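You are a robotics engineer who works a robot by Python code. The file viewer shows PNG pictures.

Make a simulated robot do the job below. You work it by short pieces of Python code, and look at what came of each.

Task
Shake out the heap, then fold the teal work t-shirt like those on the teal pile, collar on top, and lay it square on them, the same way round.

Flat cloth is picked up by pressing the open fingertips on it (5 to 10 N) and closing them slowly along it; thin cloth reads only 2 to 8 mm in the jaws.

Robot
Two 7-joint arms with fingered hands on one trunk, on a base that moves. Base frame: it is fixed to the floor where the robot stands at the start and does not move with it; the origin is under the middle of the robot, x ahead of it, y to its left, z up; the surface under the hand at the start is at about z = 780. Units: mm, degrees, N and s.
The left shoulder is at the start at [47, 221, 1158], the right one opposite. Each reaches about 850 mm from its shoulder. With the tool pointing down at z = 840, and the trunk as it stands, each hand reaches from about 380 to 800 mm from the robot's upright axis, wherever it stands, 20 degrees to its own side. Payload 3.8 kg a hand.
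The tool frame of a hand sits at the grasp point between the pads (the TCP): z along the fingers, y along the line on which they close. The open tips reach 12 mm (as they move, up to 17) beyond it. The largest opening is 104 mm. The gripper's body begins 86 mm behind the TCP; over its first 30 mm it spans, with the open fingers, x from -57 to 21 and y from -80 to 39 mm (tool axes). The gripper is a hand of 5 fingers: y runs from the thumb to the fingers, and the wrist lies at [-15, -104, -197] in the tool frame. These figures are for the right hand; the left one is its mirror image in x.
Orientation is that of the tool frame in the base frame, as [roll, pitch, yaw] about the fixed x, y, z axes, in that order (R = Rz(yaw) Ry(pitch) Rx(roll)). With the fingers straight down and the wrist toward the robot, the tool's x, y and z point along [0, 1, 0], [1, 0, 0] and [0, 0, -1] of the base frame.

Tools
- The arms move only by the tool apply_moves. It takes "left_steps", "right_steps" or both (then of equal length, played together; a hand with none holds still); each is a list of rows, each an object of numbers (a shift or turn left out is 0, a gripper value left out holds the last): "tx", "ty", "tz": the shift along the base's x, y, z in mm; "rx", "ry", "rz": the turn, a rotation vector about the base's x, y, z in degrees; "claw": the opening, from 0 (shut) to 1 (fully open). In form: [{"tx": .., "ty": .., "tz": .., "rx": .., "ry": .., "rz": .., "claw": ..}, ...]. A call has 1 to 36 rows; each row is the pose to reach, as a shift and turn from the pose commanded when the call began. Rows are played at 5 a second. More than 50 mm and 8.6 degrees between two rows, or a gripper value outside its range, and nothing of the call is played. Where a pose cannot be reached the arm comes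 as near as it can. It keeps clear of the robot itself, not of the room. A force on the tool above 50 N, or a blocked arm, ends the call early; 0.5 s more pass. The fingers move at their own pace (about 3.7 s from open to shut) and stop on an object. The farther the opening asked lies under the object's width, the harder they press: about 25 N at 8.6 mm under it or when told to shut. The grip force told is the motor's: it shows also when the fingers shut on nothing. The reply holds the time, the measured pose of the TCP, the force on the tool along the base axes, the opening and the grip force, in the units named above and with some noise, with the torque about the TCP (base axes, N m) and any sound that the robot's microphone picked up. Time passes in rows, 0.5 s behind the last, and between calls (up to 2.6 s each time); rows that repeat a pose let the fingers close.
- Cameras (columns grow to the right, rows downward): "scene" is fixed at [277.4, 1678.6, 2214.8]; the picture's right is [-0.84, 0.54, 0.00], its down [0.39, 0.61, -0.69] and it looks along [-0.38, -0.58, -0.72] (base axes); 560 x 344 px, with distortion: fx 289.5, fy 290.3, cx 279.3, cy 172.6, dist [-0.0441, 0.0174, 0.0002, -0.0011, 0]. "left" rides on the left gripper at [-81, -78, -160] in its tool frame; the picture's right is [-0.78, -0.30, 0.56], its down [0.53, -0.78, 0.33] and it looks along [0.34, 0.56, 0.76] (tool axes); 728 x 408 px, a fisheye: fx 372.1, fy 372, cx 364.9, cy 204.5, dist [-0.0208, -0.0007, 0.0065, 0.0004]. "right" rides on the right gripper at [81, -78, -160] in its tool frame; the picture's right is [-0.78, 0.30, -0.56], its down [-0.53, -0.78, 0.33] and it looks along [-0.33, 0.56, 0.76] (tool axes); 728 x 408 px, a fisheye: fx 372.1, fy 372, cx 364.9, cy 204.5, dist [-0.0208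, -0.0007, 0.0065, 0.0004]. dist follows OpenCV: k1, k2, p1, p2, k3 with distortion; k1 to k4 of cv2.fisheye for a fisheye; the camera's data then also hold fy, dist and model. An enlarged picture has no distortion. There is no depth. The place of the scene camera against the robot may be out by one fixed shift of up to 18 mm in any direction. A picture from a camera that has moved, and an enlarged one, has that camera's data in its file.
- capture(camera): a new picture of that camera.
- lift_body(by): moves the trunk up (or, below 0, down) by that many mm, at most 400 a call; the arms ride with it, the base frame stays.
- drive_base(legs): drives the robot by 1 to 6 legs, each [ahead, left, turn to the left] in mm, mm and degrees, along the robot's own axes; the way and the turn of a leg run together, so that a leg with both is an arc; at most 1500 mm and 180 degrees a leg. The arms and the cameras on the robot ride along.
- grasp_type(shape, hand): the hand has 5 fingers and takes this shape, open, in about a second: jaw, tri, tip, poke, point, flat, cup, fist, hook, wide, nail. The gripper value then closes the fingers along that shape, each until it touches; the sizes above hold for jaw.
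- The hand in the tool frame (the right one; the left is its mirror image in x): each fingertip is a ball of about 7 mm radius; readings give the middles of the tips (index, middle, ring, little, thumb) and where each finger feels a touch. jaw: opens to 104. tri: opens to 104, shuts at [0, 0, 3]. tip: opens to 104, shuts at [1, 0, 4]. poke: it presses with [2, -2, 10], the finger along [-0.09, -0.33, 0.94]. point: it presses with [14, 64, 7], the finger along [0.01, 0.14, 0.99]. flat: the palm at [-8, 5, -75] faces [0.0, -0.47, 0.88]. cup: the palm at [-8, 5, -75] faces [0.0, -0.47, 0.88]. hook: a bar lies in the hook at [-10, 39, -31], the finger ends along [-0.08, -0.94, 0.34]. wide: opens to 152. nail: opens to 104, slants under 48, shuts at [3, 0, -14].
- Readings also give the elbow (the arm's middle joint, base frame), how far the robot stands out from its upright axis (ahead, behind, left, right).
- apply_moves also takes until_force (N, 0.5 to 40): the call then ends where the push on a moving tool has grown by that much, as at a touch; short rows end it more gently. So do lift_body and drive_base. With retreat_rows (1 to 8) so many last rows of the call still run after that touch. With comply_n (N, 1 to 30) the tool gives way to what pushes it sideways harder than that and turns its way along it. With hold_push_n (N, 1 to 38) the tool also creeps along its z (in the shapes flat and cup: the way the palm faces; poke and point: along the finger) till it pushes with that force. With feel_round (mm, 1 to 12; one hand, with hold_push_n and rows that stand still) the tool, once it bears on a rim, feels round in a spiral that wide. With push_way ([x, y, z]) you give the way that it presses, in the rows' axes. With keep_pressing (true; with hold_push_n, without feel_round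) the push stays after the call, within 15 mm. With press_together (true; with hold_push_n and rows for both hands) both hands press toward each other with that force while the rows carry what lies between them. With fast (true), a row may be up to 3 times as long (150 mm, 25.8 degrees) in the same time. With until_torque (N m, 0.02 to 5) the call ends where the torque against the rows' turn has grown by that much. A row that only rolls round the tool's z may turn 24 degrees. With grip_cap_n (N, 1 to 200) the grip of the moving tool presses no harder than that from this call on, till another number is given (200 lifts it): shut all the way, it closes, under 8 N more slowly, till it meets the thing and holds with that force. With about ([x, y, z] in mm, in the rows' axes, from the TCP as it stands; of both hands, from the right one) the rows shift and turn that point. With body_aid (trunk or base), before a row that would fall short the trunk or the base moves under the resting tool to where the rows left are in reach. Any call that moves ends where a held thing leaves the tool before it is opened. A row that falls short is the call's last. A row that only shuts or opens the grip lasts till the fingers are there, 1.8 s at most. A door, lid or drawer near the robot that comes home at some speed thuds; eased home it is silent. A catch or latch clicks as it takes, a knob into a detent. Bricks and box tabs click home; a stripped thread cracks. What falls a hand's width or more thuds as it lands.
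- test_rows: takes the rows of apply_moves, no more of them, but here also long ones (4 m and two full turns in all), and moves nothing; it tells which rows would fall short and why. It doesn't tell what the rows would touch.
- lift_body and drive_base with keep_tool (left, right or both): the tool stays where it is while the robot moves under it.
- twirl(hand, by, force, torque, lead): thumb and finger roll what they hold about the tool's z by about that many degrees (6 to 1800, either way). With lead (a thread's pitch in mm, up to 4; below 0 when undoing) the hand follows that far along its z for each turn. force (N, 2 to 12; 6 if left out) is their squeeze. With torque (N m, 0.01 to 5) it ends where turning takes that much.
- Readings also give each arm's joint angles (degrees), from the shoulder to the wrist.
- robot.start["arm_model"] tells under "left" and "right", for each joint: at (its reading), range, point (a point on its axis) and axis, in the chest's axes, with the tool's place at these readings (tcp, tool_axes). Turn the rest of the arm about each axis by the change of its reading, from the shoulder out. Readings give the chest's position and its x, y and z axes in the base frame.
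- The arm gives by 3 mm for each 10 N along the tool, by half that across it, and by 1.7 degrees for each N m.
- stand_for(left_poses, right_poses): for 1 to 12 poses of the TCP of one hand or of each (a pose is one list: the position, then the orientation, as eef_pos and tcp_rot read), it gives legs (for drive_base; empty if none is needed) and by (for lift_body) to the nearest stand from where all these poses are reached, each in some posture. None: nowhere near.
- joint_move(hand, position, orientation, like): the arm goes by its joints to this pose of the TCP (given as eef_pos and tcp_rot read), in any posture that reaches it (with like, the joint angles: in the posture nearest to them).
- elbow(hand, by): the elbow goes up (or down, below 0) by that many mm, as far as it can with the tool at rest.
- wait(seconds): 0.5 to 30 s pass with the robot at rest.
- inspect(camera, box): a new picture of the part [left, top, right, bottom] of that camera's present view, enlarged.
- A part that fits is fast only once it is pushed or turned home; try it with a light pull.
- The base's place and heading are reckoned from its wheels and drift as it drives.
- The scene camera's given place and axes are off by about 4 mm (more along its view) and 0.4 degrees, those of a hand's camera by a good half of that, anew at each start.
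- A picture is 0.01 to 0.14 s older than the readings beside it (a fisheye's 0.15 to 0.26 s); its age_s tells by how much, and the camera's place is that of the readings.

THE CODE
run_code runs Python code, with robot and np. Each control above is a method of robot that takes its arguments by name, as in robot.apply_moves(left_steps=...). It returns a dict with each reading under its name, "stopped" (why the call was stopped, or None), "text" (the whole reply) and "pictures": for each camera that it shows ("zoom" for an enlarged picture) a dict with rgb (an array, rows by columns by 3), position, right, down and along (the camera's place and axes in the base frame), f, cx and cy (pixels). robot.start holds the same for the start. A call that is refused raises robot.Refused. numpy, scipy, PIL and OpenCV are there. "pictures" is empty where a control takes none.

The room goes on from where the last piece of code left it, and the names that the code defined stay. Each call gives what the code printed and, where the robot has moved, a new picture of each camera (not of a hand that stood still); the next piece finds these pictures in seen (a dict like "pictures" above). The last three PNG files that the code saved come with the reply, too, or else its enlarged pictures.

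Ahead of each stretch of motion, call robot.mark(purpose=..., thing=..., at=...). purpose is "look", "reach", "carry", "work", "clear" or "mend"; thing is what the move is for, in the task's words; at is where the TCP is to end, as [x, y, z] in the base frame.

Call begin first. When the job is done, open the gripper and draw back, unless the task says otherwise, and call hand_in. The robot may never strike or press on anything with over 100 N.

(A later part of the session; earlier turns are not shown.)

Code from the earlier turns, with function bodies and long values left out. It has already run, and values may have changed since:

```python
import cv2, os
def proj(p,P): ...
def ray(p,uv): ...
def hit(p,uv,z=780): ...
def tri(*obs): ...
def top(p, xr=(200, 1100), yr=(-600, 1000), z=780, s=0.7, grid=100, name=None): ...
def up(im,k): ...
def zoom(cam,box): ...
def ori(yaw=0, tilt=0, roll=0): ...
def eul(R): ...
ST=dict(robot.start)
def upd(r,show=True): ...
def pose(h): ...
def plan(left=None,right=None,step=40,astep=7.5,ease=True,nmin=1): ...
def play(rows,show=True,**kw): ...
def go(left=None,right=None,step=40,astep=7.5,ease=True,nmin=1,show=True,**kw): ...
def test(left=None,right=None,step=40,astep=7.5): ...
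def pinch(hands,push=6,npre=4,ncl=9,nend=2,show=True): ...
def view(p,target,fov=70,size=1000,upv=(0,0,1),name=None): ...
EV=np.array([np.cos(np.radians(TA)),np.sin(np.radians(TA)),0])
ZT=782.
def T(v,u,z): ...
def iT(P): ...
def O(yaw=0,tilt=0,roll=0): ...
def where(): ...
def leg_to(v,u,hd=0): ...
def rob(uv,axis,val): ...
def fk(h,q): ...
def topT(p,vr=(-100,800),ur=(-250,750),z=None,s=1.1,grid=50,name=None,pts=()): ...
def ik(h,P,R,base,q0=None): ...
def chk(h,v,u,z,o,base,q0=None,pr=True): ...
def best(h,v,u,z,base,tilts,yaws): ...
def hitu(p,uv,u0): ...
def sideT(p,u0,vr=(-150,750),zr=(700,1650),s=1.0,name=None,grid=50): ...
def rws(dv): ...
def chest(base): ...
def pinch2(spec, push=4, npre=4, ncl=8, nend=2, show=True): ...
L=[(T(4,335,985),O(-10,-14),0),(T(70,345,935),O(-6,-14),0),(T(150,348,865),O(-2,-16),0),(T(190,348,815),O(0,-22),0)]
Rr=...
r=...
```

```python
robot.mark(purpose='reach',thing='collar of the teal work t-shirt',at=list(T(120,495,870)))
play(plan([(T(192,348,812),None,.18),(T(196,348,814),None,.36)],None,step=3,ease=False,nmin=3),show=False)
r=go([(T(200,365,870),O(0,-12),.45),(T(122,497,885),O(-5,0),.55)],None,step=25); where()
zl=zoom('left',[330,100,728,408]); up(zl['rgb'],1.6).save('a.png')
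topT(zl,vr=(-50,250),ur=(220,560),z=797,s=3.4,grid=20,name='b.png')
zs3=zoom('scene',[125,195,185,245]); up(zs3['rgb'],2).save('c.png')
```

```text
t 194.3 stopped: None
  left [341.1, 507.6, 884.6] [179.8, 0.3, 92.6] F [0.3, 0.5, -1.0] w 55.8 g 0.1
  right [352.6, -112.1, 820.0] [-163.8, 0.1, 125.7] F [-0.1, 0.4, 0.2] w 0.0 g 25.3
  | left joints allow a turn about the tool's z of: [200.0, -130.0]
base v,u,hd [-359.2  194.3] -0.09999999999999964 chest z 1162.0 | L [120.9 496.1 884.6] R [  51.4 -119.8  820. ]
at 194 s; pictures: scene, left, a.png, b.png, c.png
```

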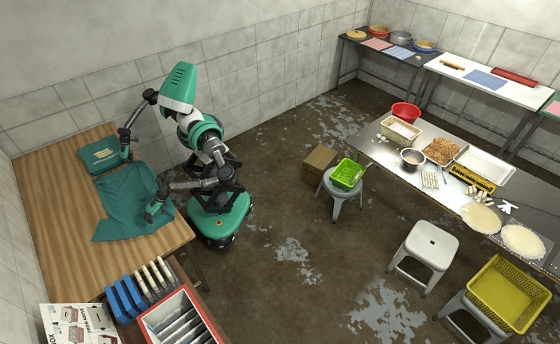

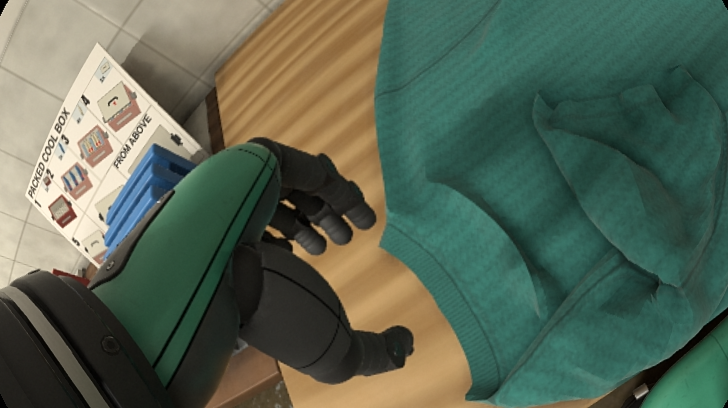

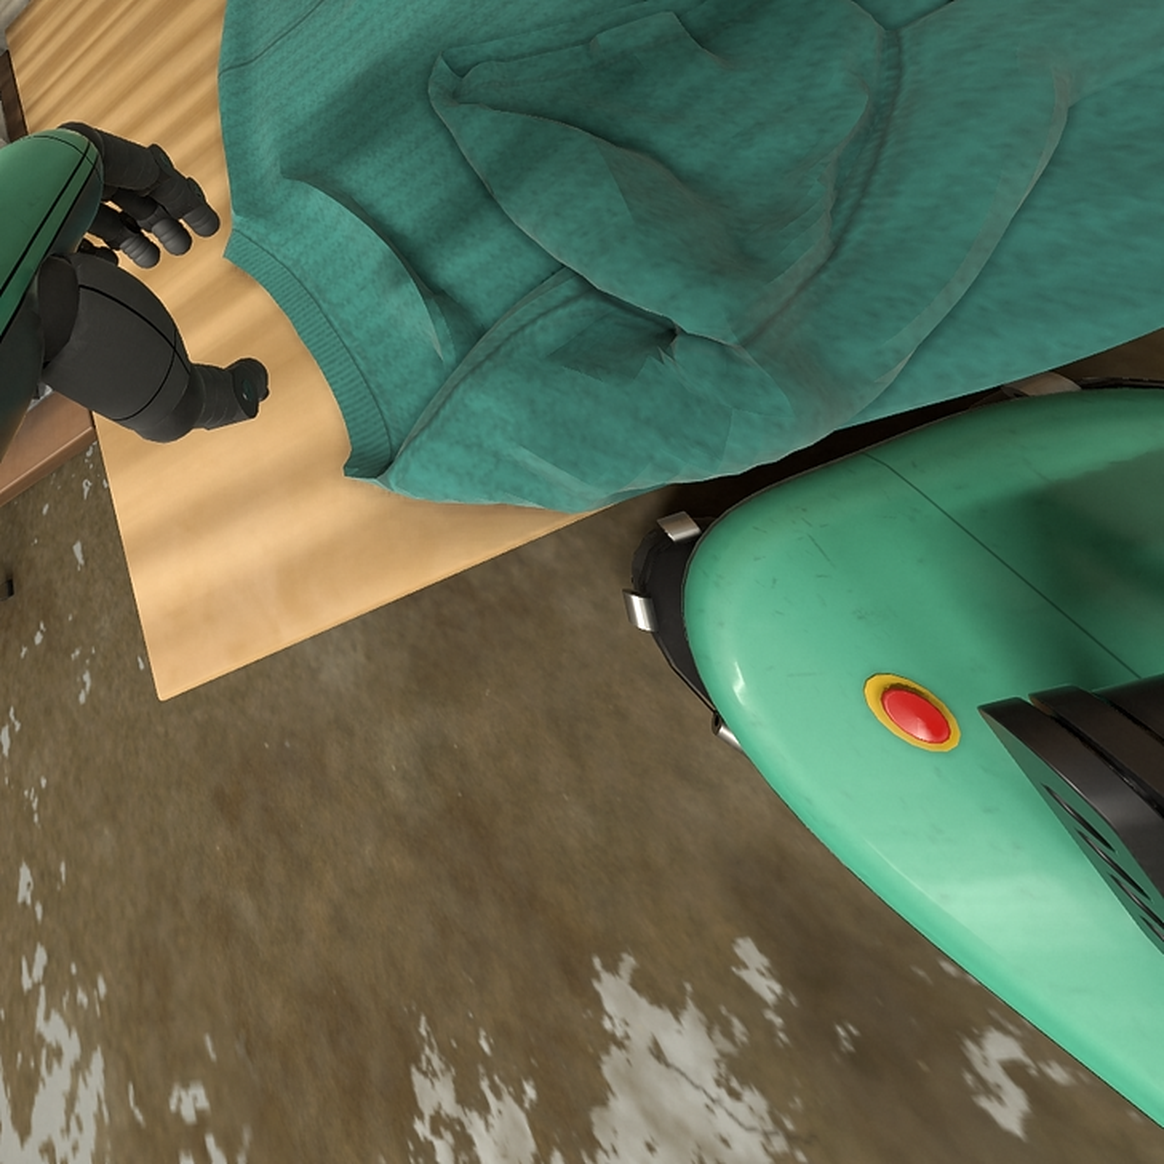

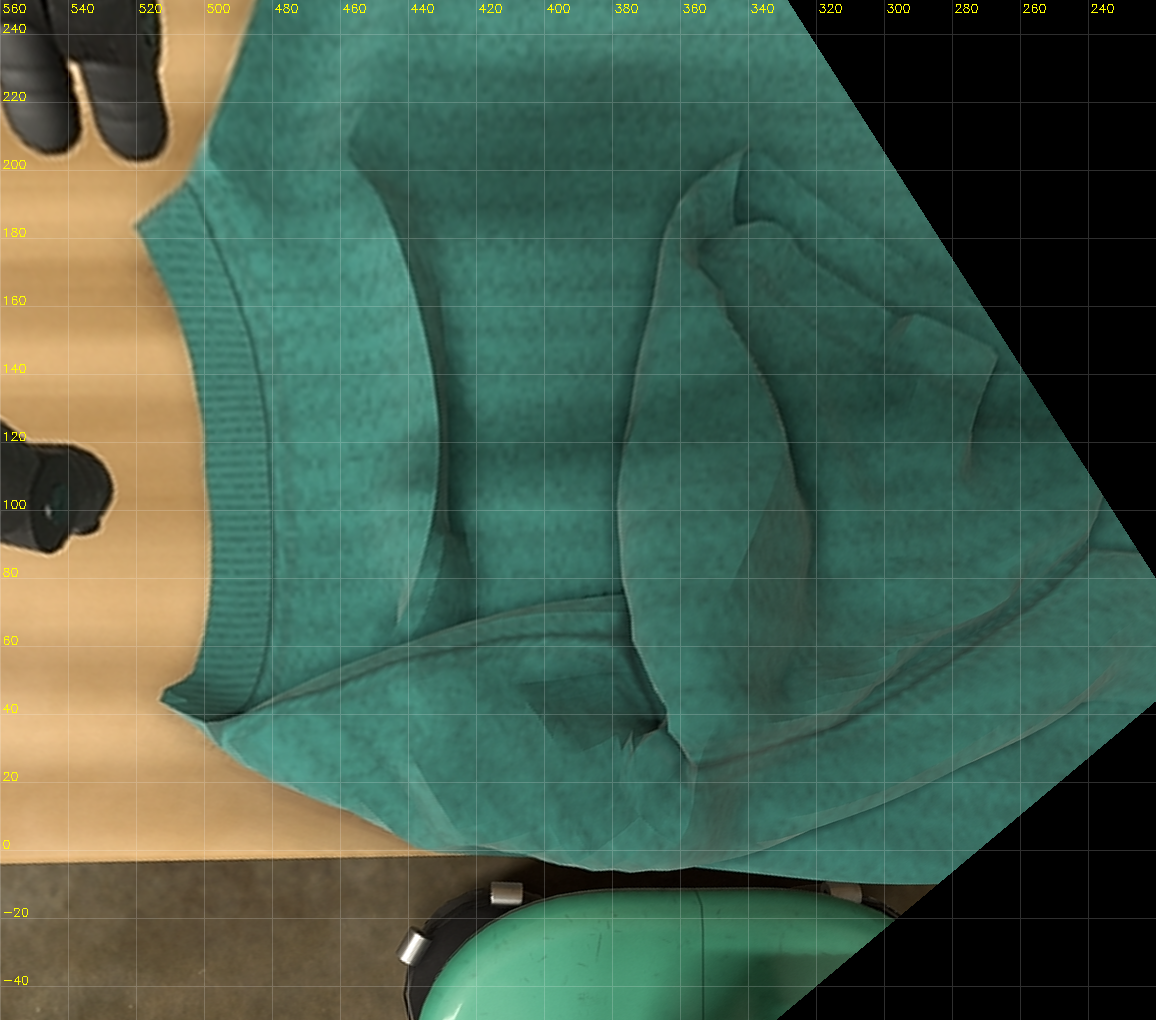

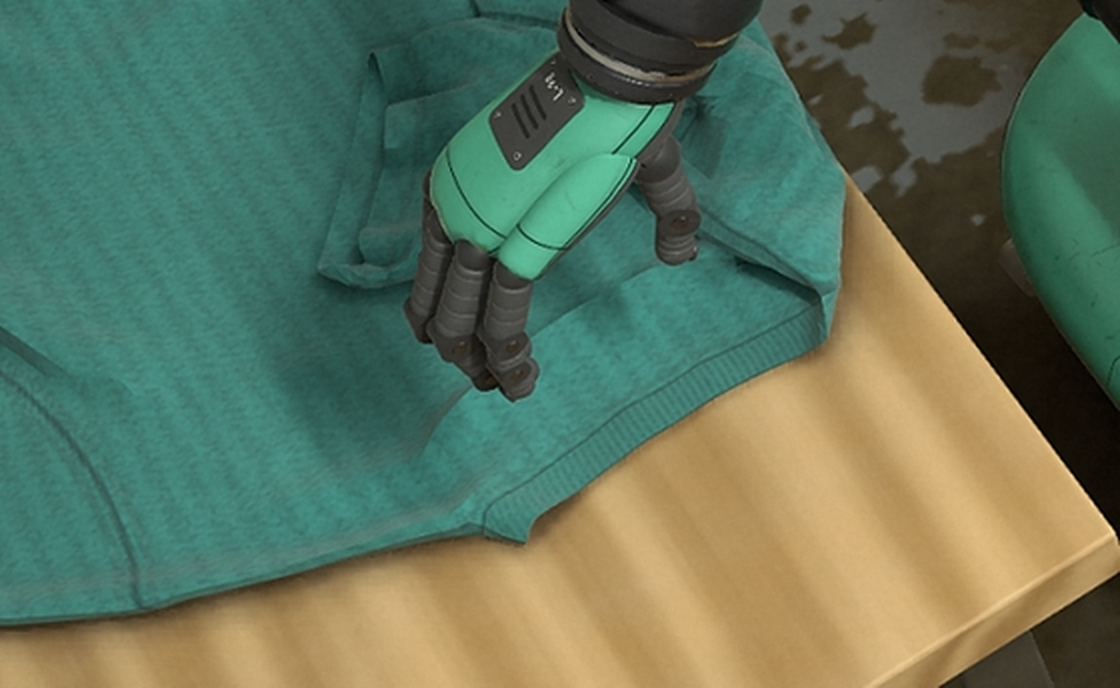

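```python
zlA=zl
robot.mark(purpose='reach',thing='near shoulder of the teal work t-shirt',at=list(T(66,412,800)))
r=go([(T(72,425,850),O(-10,0),.42)],None,step=25); where()
zl=zoom('left',[330,100,640,408]); up(zl['rgb'],1.6).save('a.png')
topT(zl,vr=(-50,200),ur=(280,540),z=797,s=4,grid=20,name='b.png')
zs3=zoom('scene',[140,200,185,240]); up(zs3['rgb'],2).save('c.png')
```

```text
t 196.0 stopped: None
  left [302.4, 431.6, 850.1] [-179.9, -0.2, 87.4] F [0.2, 0.4, -0.8] w 44.1 g 0.1
  right [352.7, -112.0, 820.0] [-163.8, 0.1, 125.8] F [-0.2, 0.3, 0.0] w 0.0 g 25.2
  | left joints allow a turn about the tool's z of: [210.0, -120.0]
base v,u,hd [-359.2  194.4] -0.09999999999999964 chest z 1162.0 | L [ 72.6 425.8 850.1] R [  51.5 -119.7  820. ]
at 196 s; pictures: scene, left, a.png, b.png, c.png
```

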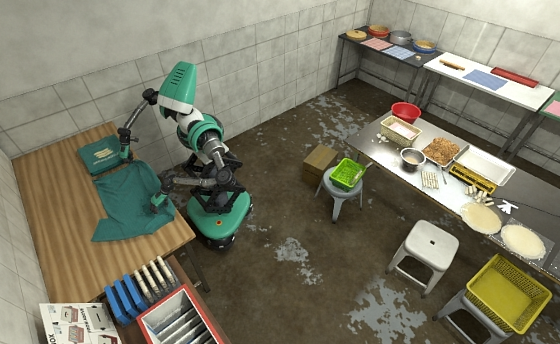

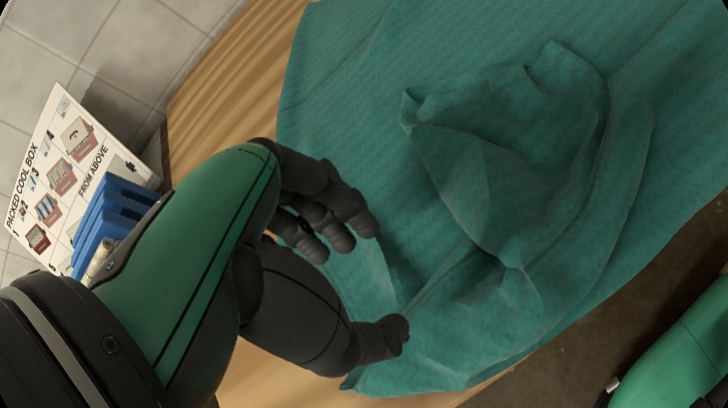

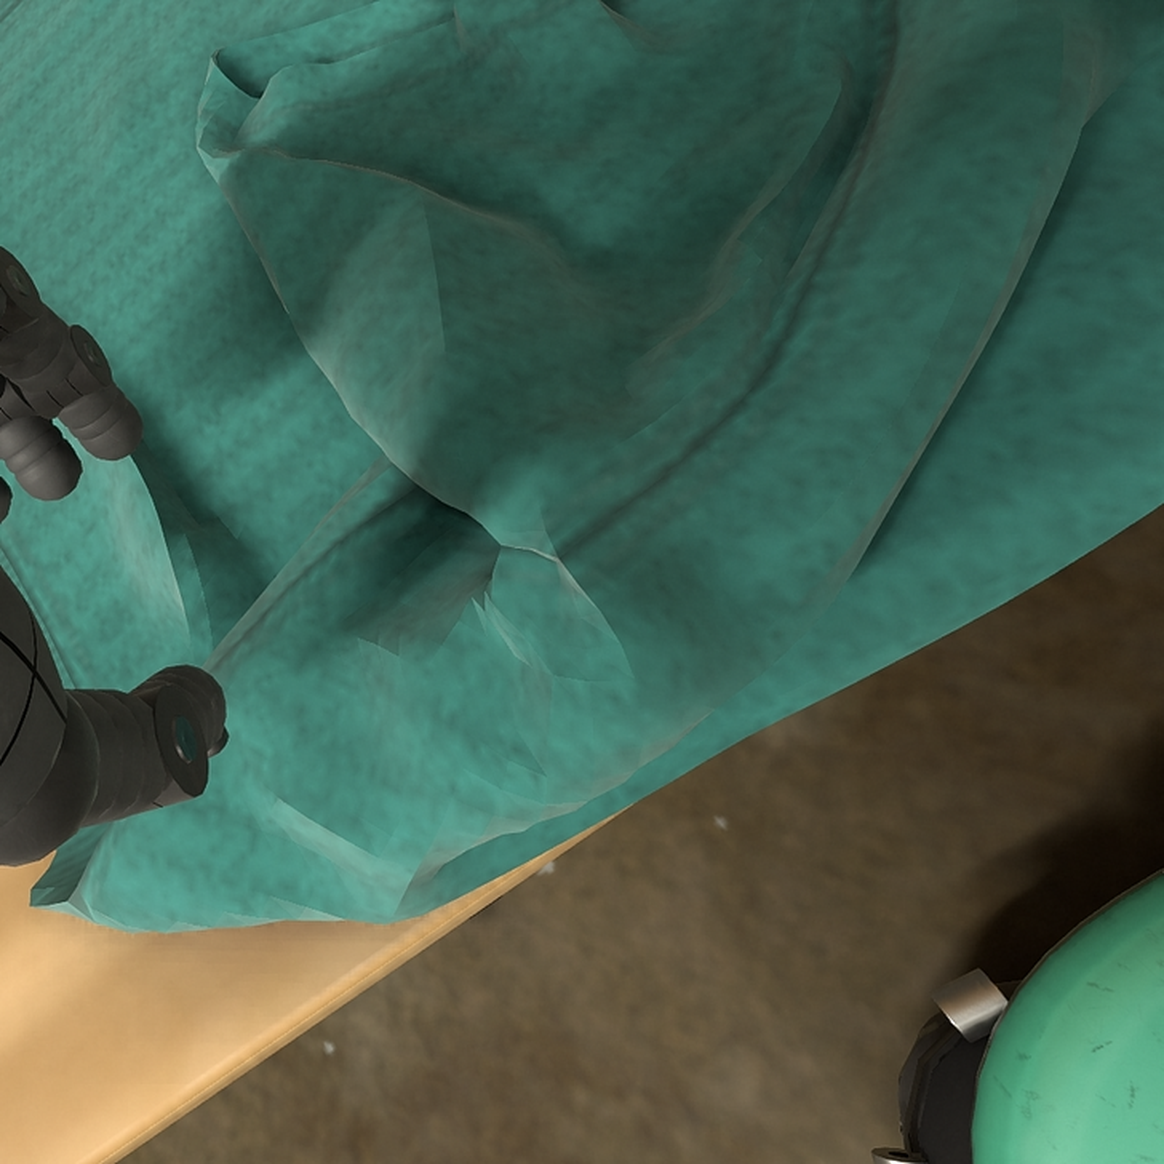

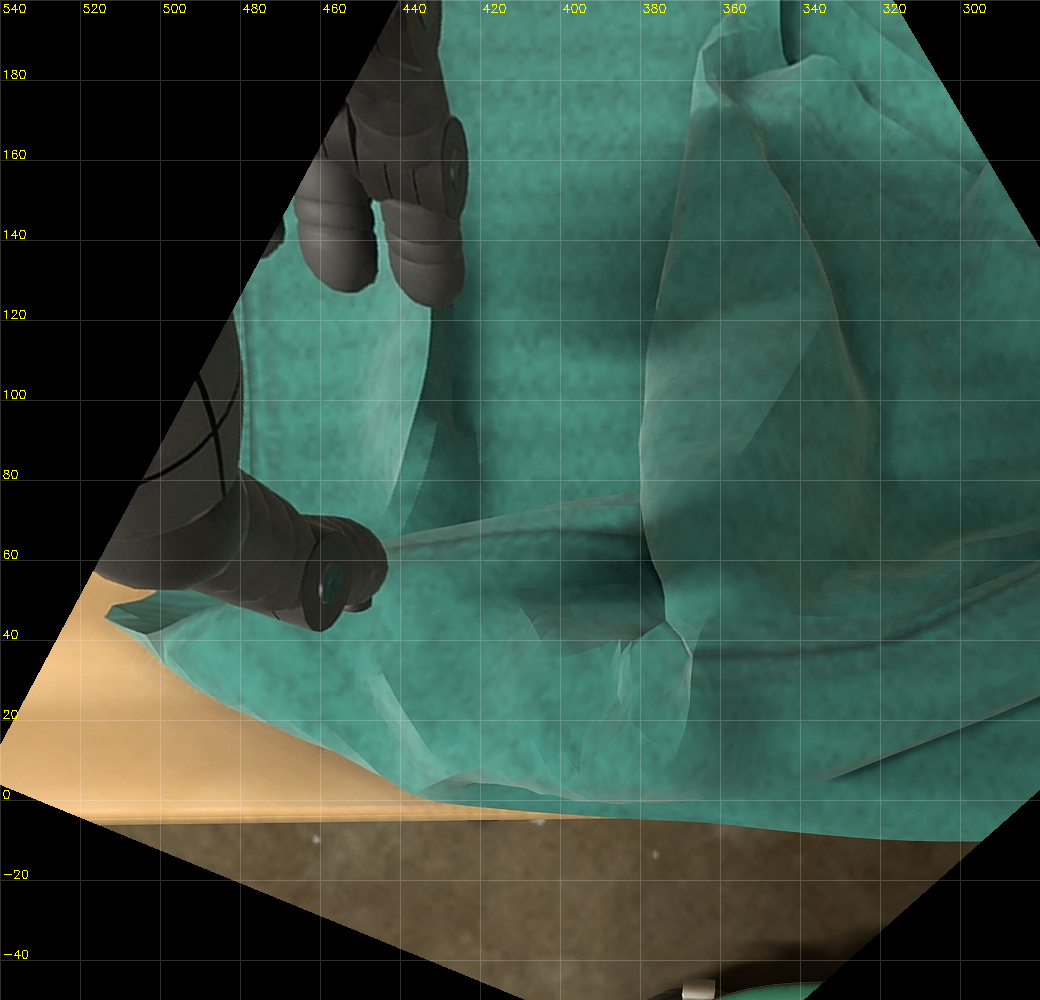

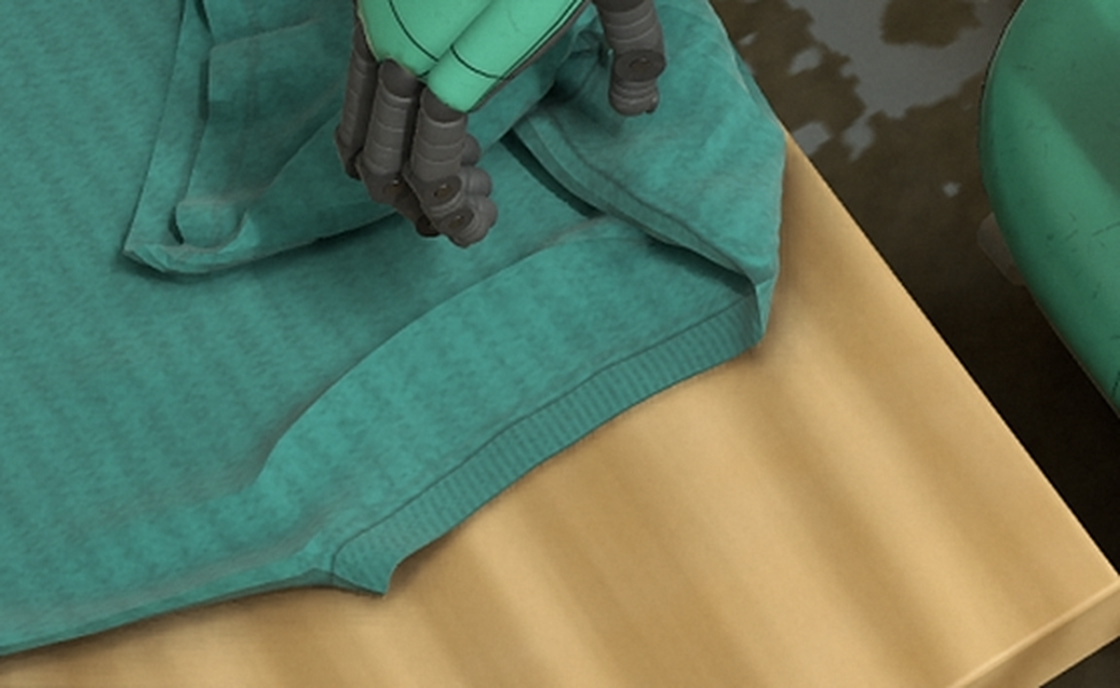

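```python
for n,a,b_ in [('crease',(677,333),(500,545)),('armhole',(740,345),(557,560)),('tip',(440,55),(215,50)),('neck',(345,472),(32,902)),('edge/sleeve',(565,270),(388,462)),('dome',(590,378),(400,652)),('ridge end',(445,365),(192,652))]:
    X,e=tri((zlA,(a[0]/1.6,a[1]/1.6)),(zl,(b_[0]/1.6,b_[1]/1.6))); print(n,iT(X),np.round(e,1))
# dense stereo by plane sweep
def sweep(pa,pb,vr,ur,zs_,s=2,win=15):
    best=None;Z=None
    for z in zs_:
        A=cv2.cvtColor(topT(pa,vr,ur,z,s,grid=0),cv2.COLOR_RGB2GRAY).astype(np.float32); B=cv2.cvtColor(topT(pb,vr,ur,z,s,grid=0),cv2.COLOR_RGB2GRAY).astype(np.float32)
        A=cv2.GaussianBlur(A,(0,0),1); B=cv2.GaussianBlur(B,(0,0),1)
        A-=cv2.GaussianBlur(A,(0,0),6); B-=cv2.GaussianBlur(B,(0,0),6)
        g=lambda x:cv2.GaussianBlur(x,(0,0),win/2.)
        c=g(A*B)/np.sqrt(g(A*A)*g(B*B)+1e-3)
        if best is None: best=c; Z=np.full(c.shape,z,float)
        else: m=c>best; best[m]=c[m]; Z[m]=z
    return Z,best
def showZ(Z,c,vr,ur,s,st=15):
    print('     '+' '.join('%4d'%u for u in np.arange(ur[1]-st/2,ur[0],-st)))
    for v in np.arange(vr[1]-st/2,vr[0],-st):
        print('%4d '%v+' '.join(('%4d'%(Z[int((vr[1]-v)*s),int((ur[1]-u)*s)]-ZT) if c[int((vr[1]-v)*s),int((ur[1]-u)*s)]>.5 else '   .') for u in np.arange(ur[1]-st/2,ur[0],-st)))
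vr=(-15,135);ur=(310,490)
Z,c=sweep(zlA,zl,vr,ur,np.arange(776,850,1.5)); showZ(Z,c,vr,ur,2,10)
```

```text
crease [ 36.4 372.3 824.8] [0.5 0.5]
armhole [ 26.4 365.8 835.3] [0.2 0.2]
tip [200.1 343.4 805.5] [1.2 1.2]
neck [ 45.  510.5 800. ] [0.1 0.1]
edge/sleeve [ 72.4 379.4 803.1] [0.7 0.7]
dome [ 35.9 401.2 811.6] [0.5 0.5]
ridge end [ 64.1 441.8 806.7] [1.4 1.4]
      485  475  465  455  445  435  425  415  405  395  385  375  365  355  345  335  325  315
 130    .    .    .    .    .    .   13    9    9    9    .   16   22   27   28   22   16   13
 120    .    6    7    9    .    .   19    9    9    7    .   18   24   27   28   25   21   15
 110    .    6    7    9    .   21   21    7    7    7   16   16    .   30   31   25   19   15
 100    .    6    7    9    .   22    7    7    7    7   18   18   30   33   36    .   15   13
  90    .    .    7    7    .   22    9    9    7    7   22   22   34   39   39    .   15   13
  80    .    .    .    .   21   22   21    9   -6    .   27   27   39   42   42    .   18   15
  70    .    .    .    .    .   22   22   22   27   27   28   31    .   45   40    .   19    .
  60    .    .    .    .    .    .    .    .   28   27   27   33    .   46   42   30   24    .
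  50    .    .    .    .    .    .   33   31   28   27    .   37    .   49   40   34    .   61
  40   31    .    .    .    .    .   34   33   33   34    .   46   48   51   43    .   30   25
  30   30   33   33    .   30   33   34   34   37   40   39   43   52   48    .   34   30   27
  20    .   30   30   28   28   31   34   36   40   42   49   49   52    .   36   33   31   30
  10    7   10    .   22   21   25   34   37   39   42    .    .    .    .   34   27   25   27
   0    3    3    3    3    1    1    .   -6    .    .   22   21   18    9    7    7    .   13
 -10    1    1    1    1    0    0    0   55    .   10   22   21   18    7    7    7    9   10
at 196 s; pictures: none, as the robot has not moved
```

```python
L=[(T(72,404,830),O(-4,-16),.42),(T(68,401,812),O(-2,-20),.42)]
r=test(L,None,step=15)
if 'every row is in reach' in r['text']:
    rows=plan(L,None,step=15,astep=6); last=rows['left_steps'][-1]
    d=-6*EV
    rows['left_steps']+=[dict(last,claw=c,tx=last['tx']+d[0]*k,ty=last['ty']+d[1]*k) for c,k in((.3,.3),(.15,.7),(0,1),(0,1),(0,1))]
    r=play(rows); where()
    zl=zoom('left',[280,150,540,408]); up(zl['rgb'],1.3).save('a.png')
    zs3=zoom('scene',[140,200,185,240]); up(zs3['rgb'],2).save('c.png')
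```

```text
6 rows: every row is in reach
left fingertips at the last pose, as now bent (base frame): [[327.0, 403.0, 798.0], [326.0, 420.0, 798.0], [326.0, 437.0, 801.0], [330.0, 451.0, 812.0], [273.0, 404.0, 819.0]]
t 198.7 stopped: None
  left [295.0, 405.8, 812.3] [-159.9, 0.0, 95.6] F [0.4, 0.5, -1.0] w 3.1 g 0.0
  right [352.7, -112.0, 820.0] [-163.8, 0.1, 125.7] F [0.0, 0.3, 0.0] w 0.0 g 25.3
  | left joints allow a turn about the tool's z of: [200.0, -130.0]
base v,u,hd [-359.2  194.4] -0.09999999999999964 chest z 1162.0 | L [ 61.9 401.2 812.3] R [  51.5 -119.7  820. ]
at 200 s; pictures: scene, left, a.png, c.png
```

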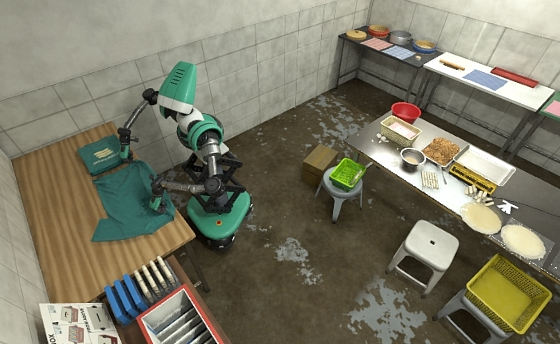

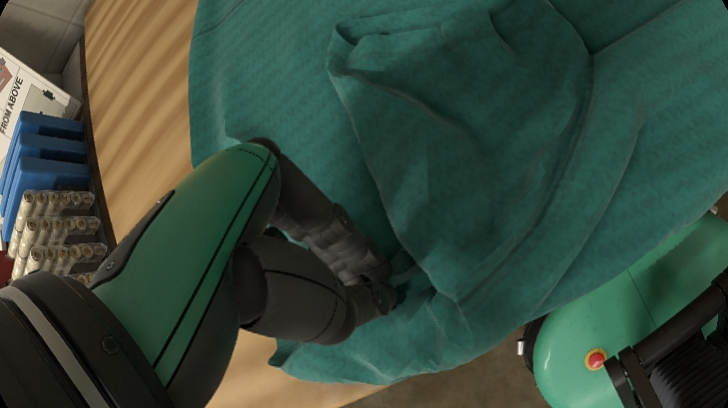

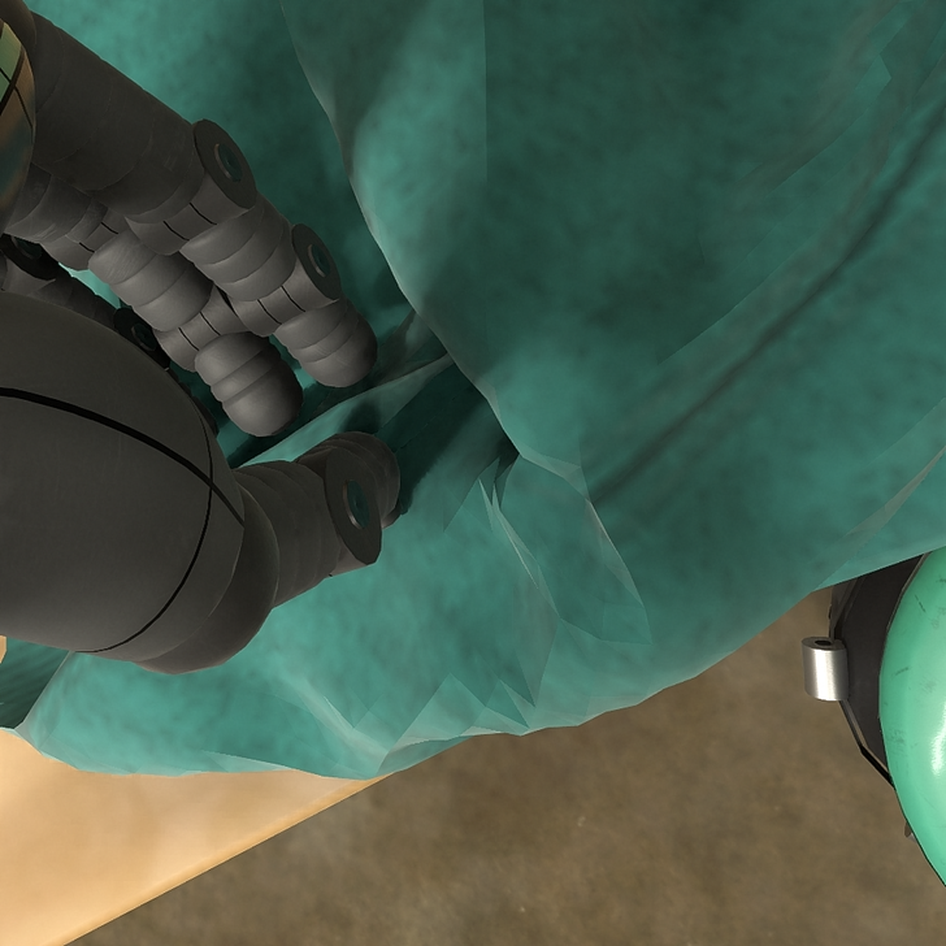

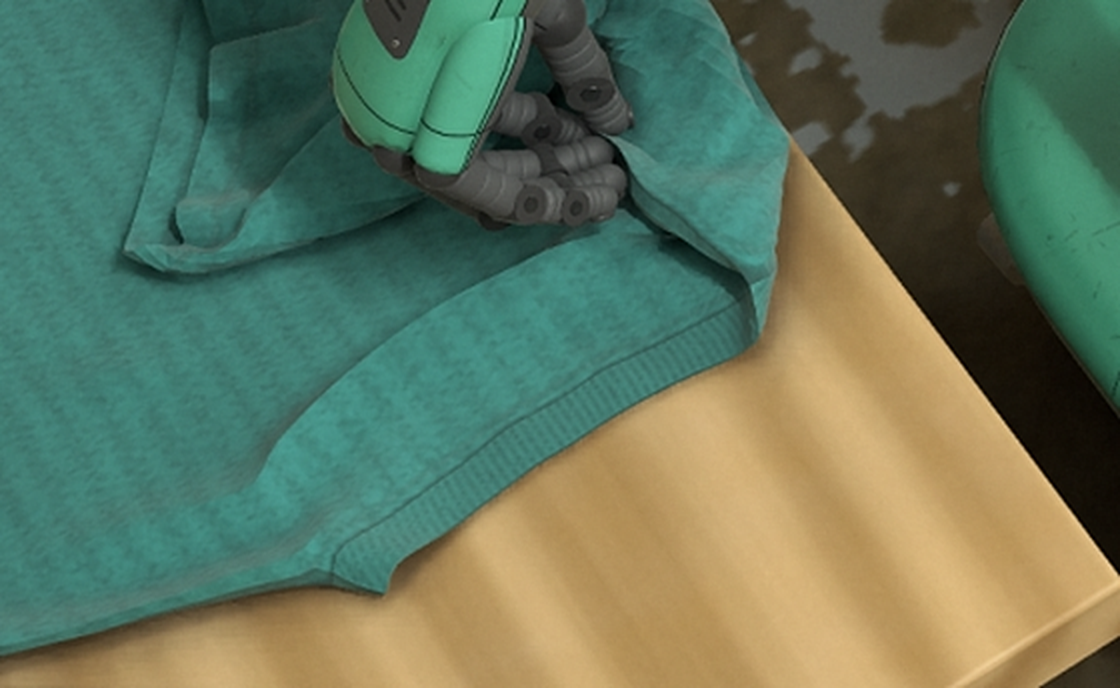

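```python
zl=zoom('left',[300,190,480,370]); up(zl['rgb'],1.2).save('a.png')
zs3=zoom('scene',[145,205,180,232]); up(zs3['rgb'],2).save('c.png')
r=robot.test_rows(left_steps=[dict(tz=1)]); print({k:v for k,v in r.items() if k not in('pictures',)})
```

```text
{'stopped': None, 'text': 'every row is in reach\nleft fingertips at the last pose, as now bent (base frame): [[298.0, 400.0, 808.0], [294.0, 413.0, 808.0], [292.0, 434.0, 813.0], [297.0, 449.0, 823.0], [284.0, 404.0, 813.0]]', 'every row is in reach': '', 'left fingertips at the last pose, as now bent (base frame)': [[298.0, 400.0, 808.0], [294.0, 413.0, 808.0], [292.0, 434.0, 813.0], [297.0, 449.0, 823.0], [284.0, 404.0, 813.0]]}
at 200 s; pictures: scene, a.png, c.png
```

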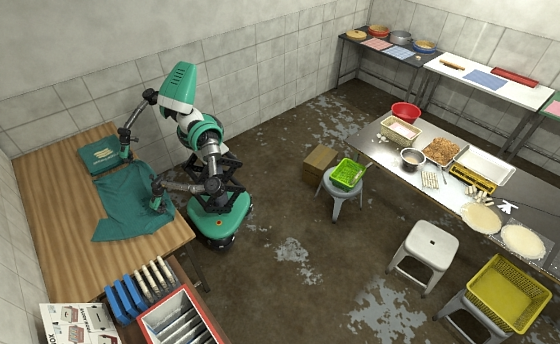

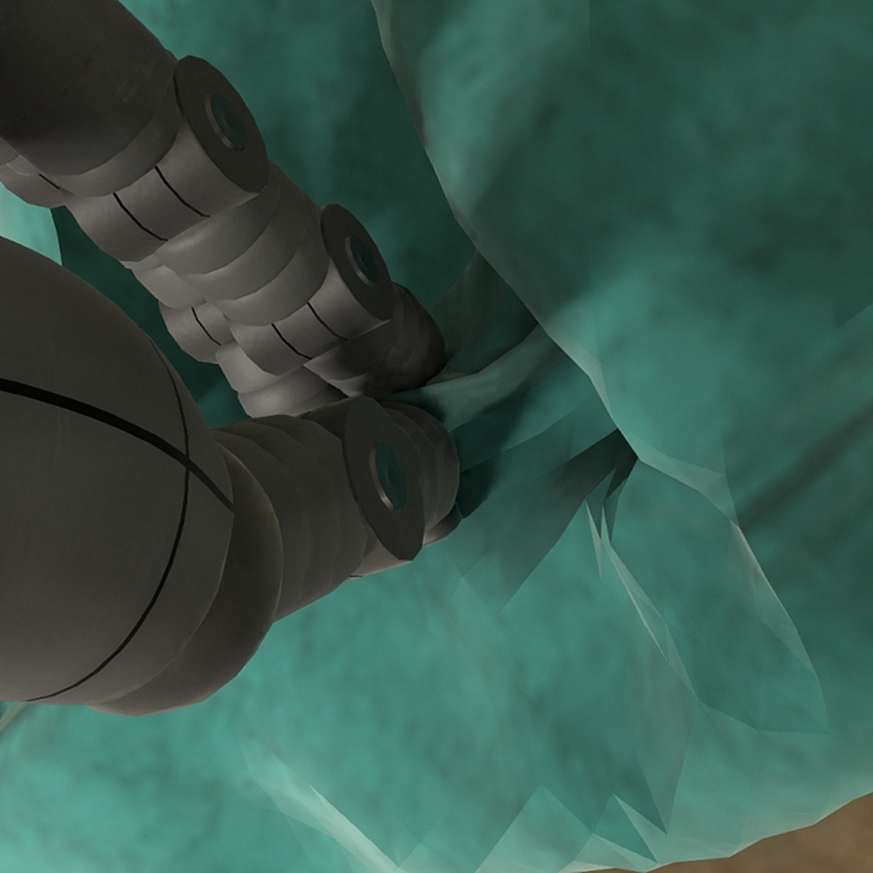

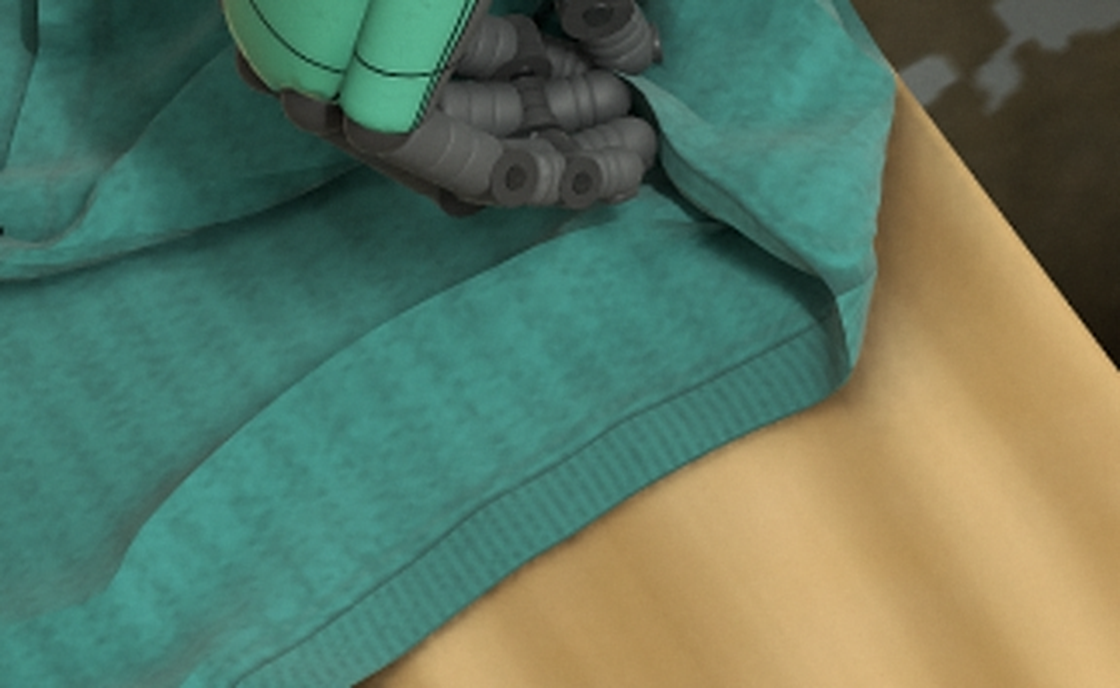

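```python
robot.mark(purpose='work',thing='square the near shoulder of the teal work t-shirt',at=list(T(15,470,812)))
L=[(T(45,418,838),O(-6,-20),0),(T(-5,462,835),O(-12,-20),0)]
r=test(L,None,step=14)
if 'every row is in reach' in r['text']:
    r=go(L,None,step=14); where()
    zl=zoom('left',[300,50,728,408]); up(zl['rgb'],1.4).save('a.png')
    zs3=zoom('scene',[130,195,190,245]); up(zs3['rgb'],2).save('c.png')
```

```text
9 rows: every row is in reach
left fingertips at the last pose, as now bent (base frame): [[223.0, 451.0, 829.0], [220.0, 464.0, 829.0], [223.0, 485.0, 834.0], [230.0, 500.0, 845.0], [210.0, 457.0, 834.0]]
t 201.9 stopped: None
  left [220.2, 457.5, 834.9] [-160.0, 0.5, 85.4] F [0.4, 0.0, -1.2] w 0.0 g 24.8
  right [352.7, -112.1, 820.0] [-163.8, 0.1, 125.7] F [0.0, 0.3, 0.1] w 0.0 g 24.6
  | left joints allow a turn about the tool's z of: [210.0, -130.0]
base v,u,hd [-359.2  194.3] -0.09999999999999964 chest z 1161.9 | L [ -5.5 462.2 834.9] R [  51.5 -119.8  820. ]
at 203 s; pictures: scene, left, a.png, c.png
```

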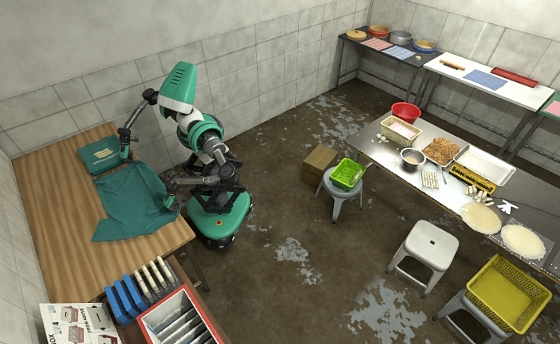

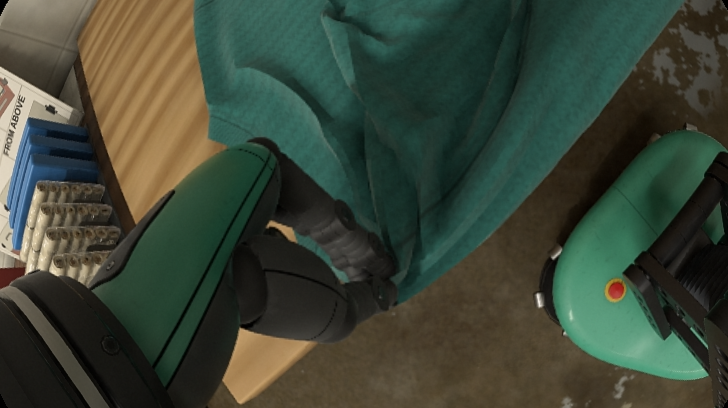

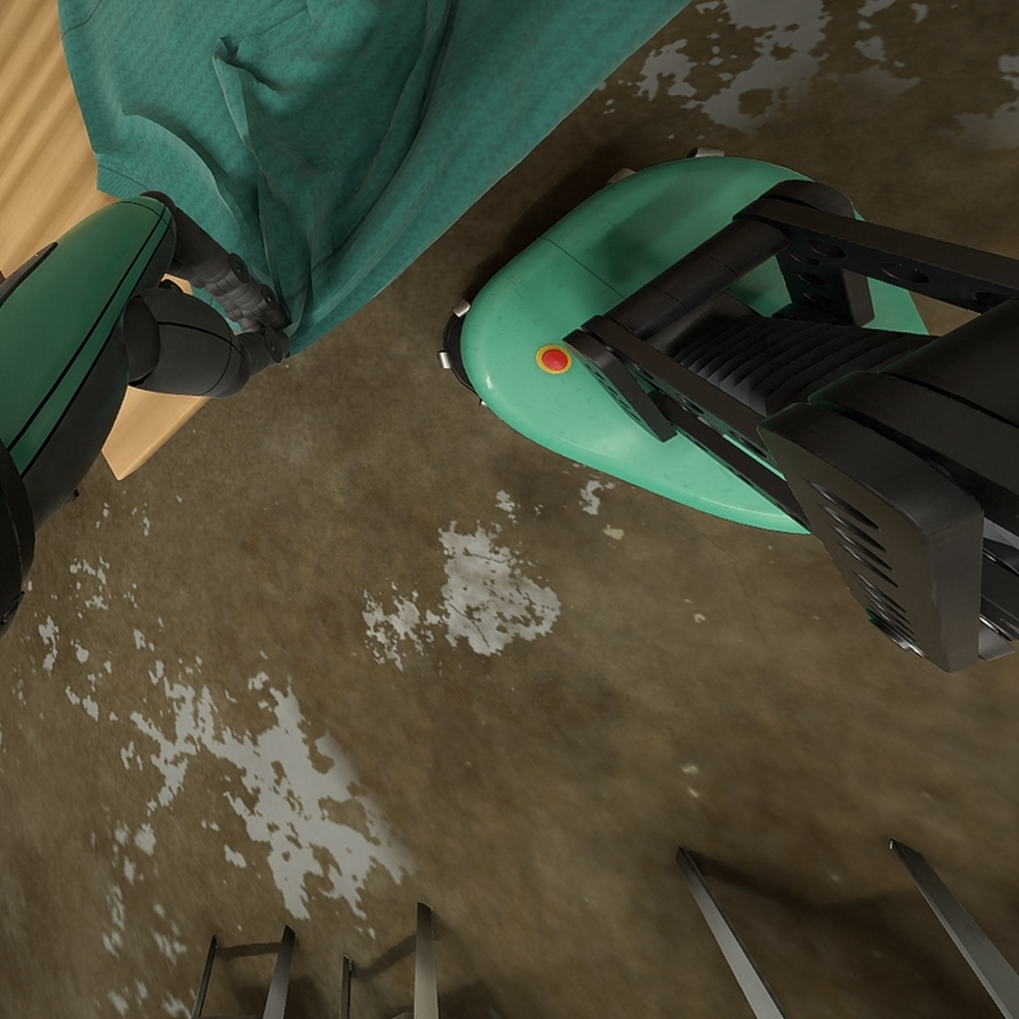

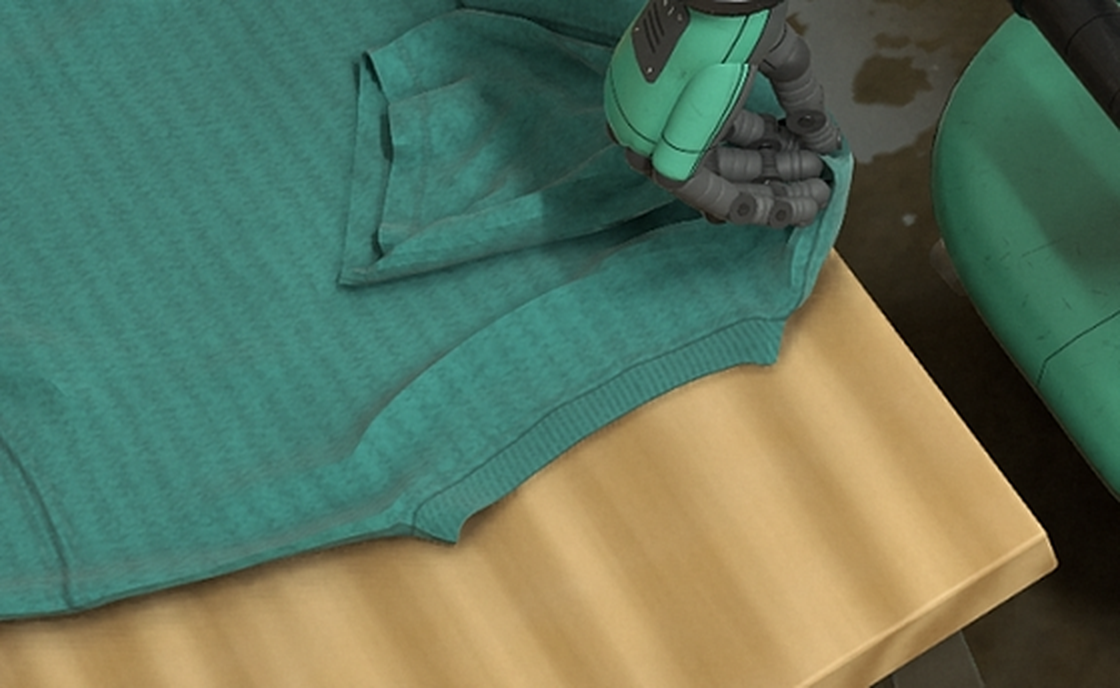

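```python
L=[(T(-14,468,820),O(-12,-21),0),(T(6,468,809),O(-10,-22),0)]
r=go(L,None,step=8,show=False)
robot.mark(purpose='clear',thing='near side of the teal work t-shirt',at=list(T(150,-110,900)))
play(plan([(T(10,468,810),None,.18),(T(14,469,812),None,.34)],[(T(55,-120,817),None,.18),(T(58,-120,819),None,.34)],step=3,ease=False,nmin=4),show=False)
L=[(T(30,470,870),O(-8,-16),.4),(T(230,400,930),O(-5,0),.5)]
Rr=[(T(70,-118,875),O(20,-12),.4),(T(200,-120,930),O(5,0),.5)]
r=go(L,Rr,step=30); where()
zs=zoom('scene',[80,150,190,255]); up(zs['rgb'],2.4).save('a.png'); topT(zs,vr=(-100,550),ur=(-220,620),s=1.4,name='b.png')
zr=zoom('right',[200,50,560,408]); up(zr['rgb'],1.4).save('c.png')
```

```text
t 209.4 stopped: None
  left [461.7, 426.5, 929.6] [-179.9, 0.0, 92.6] F [0.4, 0.2, -1.1] w 51.5 g 0.0
  right [500.7, -92.9, 929.9] [179.9, 0.0, 102.4] F [0.2, 0.1, -0.2] w 51.1 g 0.1
  | left joints allow a turn about the tool's z of: [120.0, -140.0] | right joints allow a turn about the tool's z of: [170.0, -130.0]
base v,u,hd [-359.2  194.4] -0.09999999999999964 chest z 1161.8 | L [229.9 399.9 929.6] R [ 200.7 -120.1  929.9]
at 209 s; pictures: scene, right, left, a.png, b.png, c.png
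```

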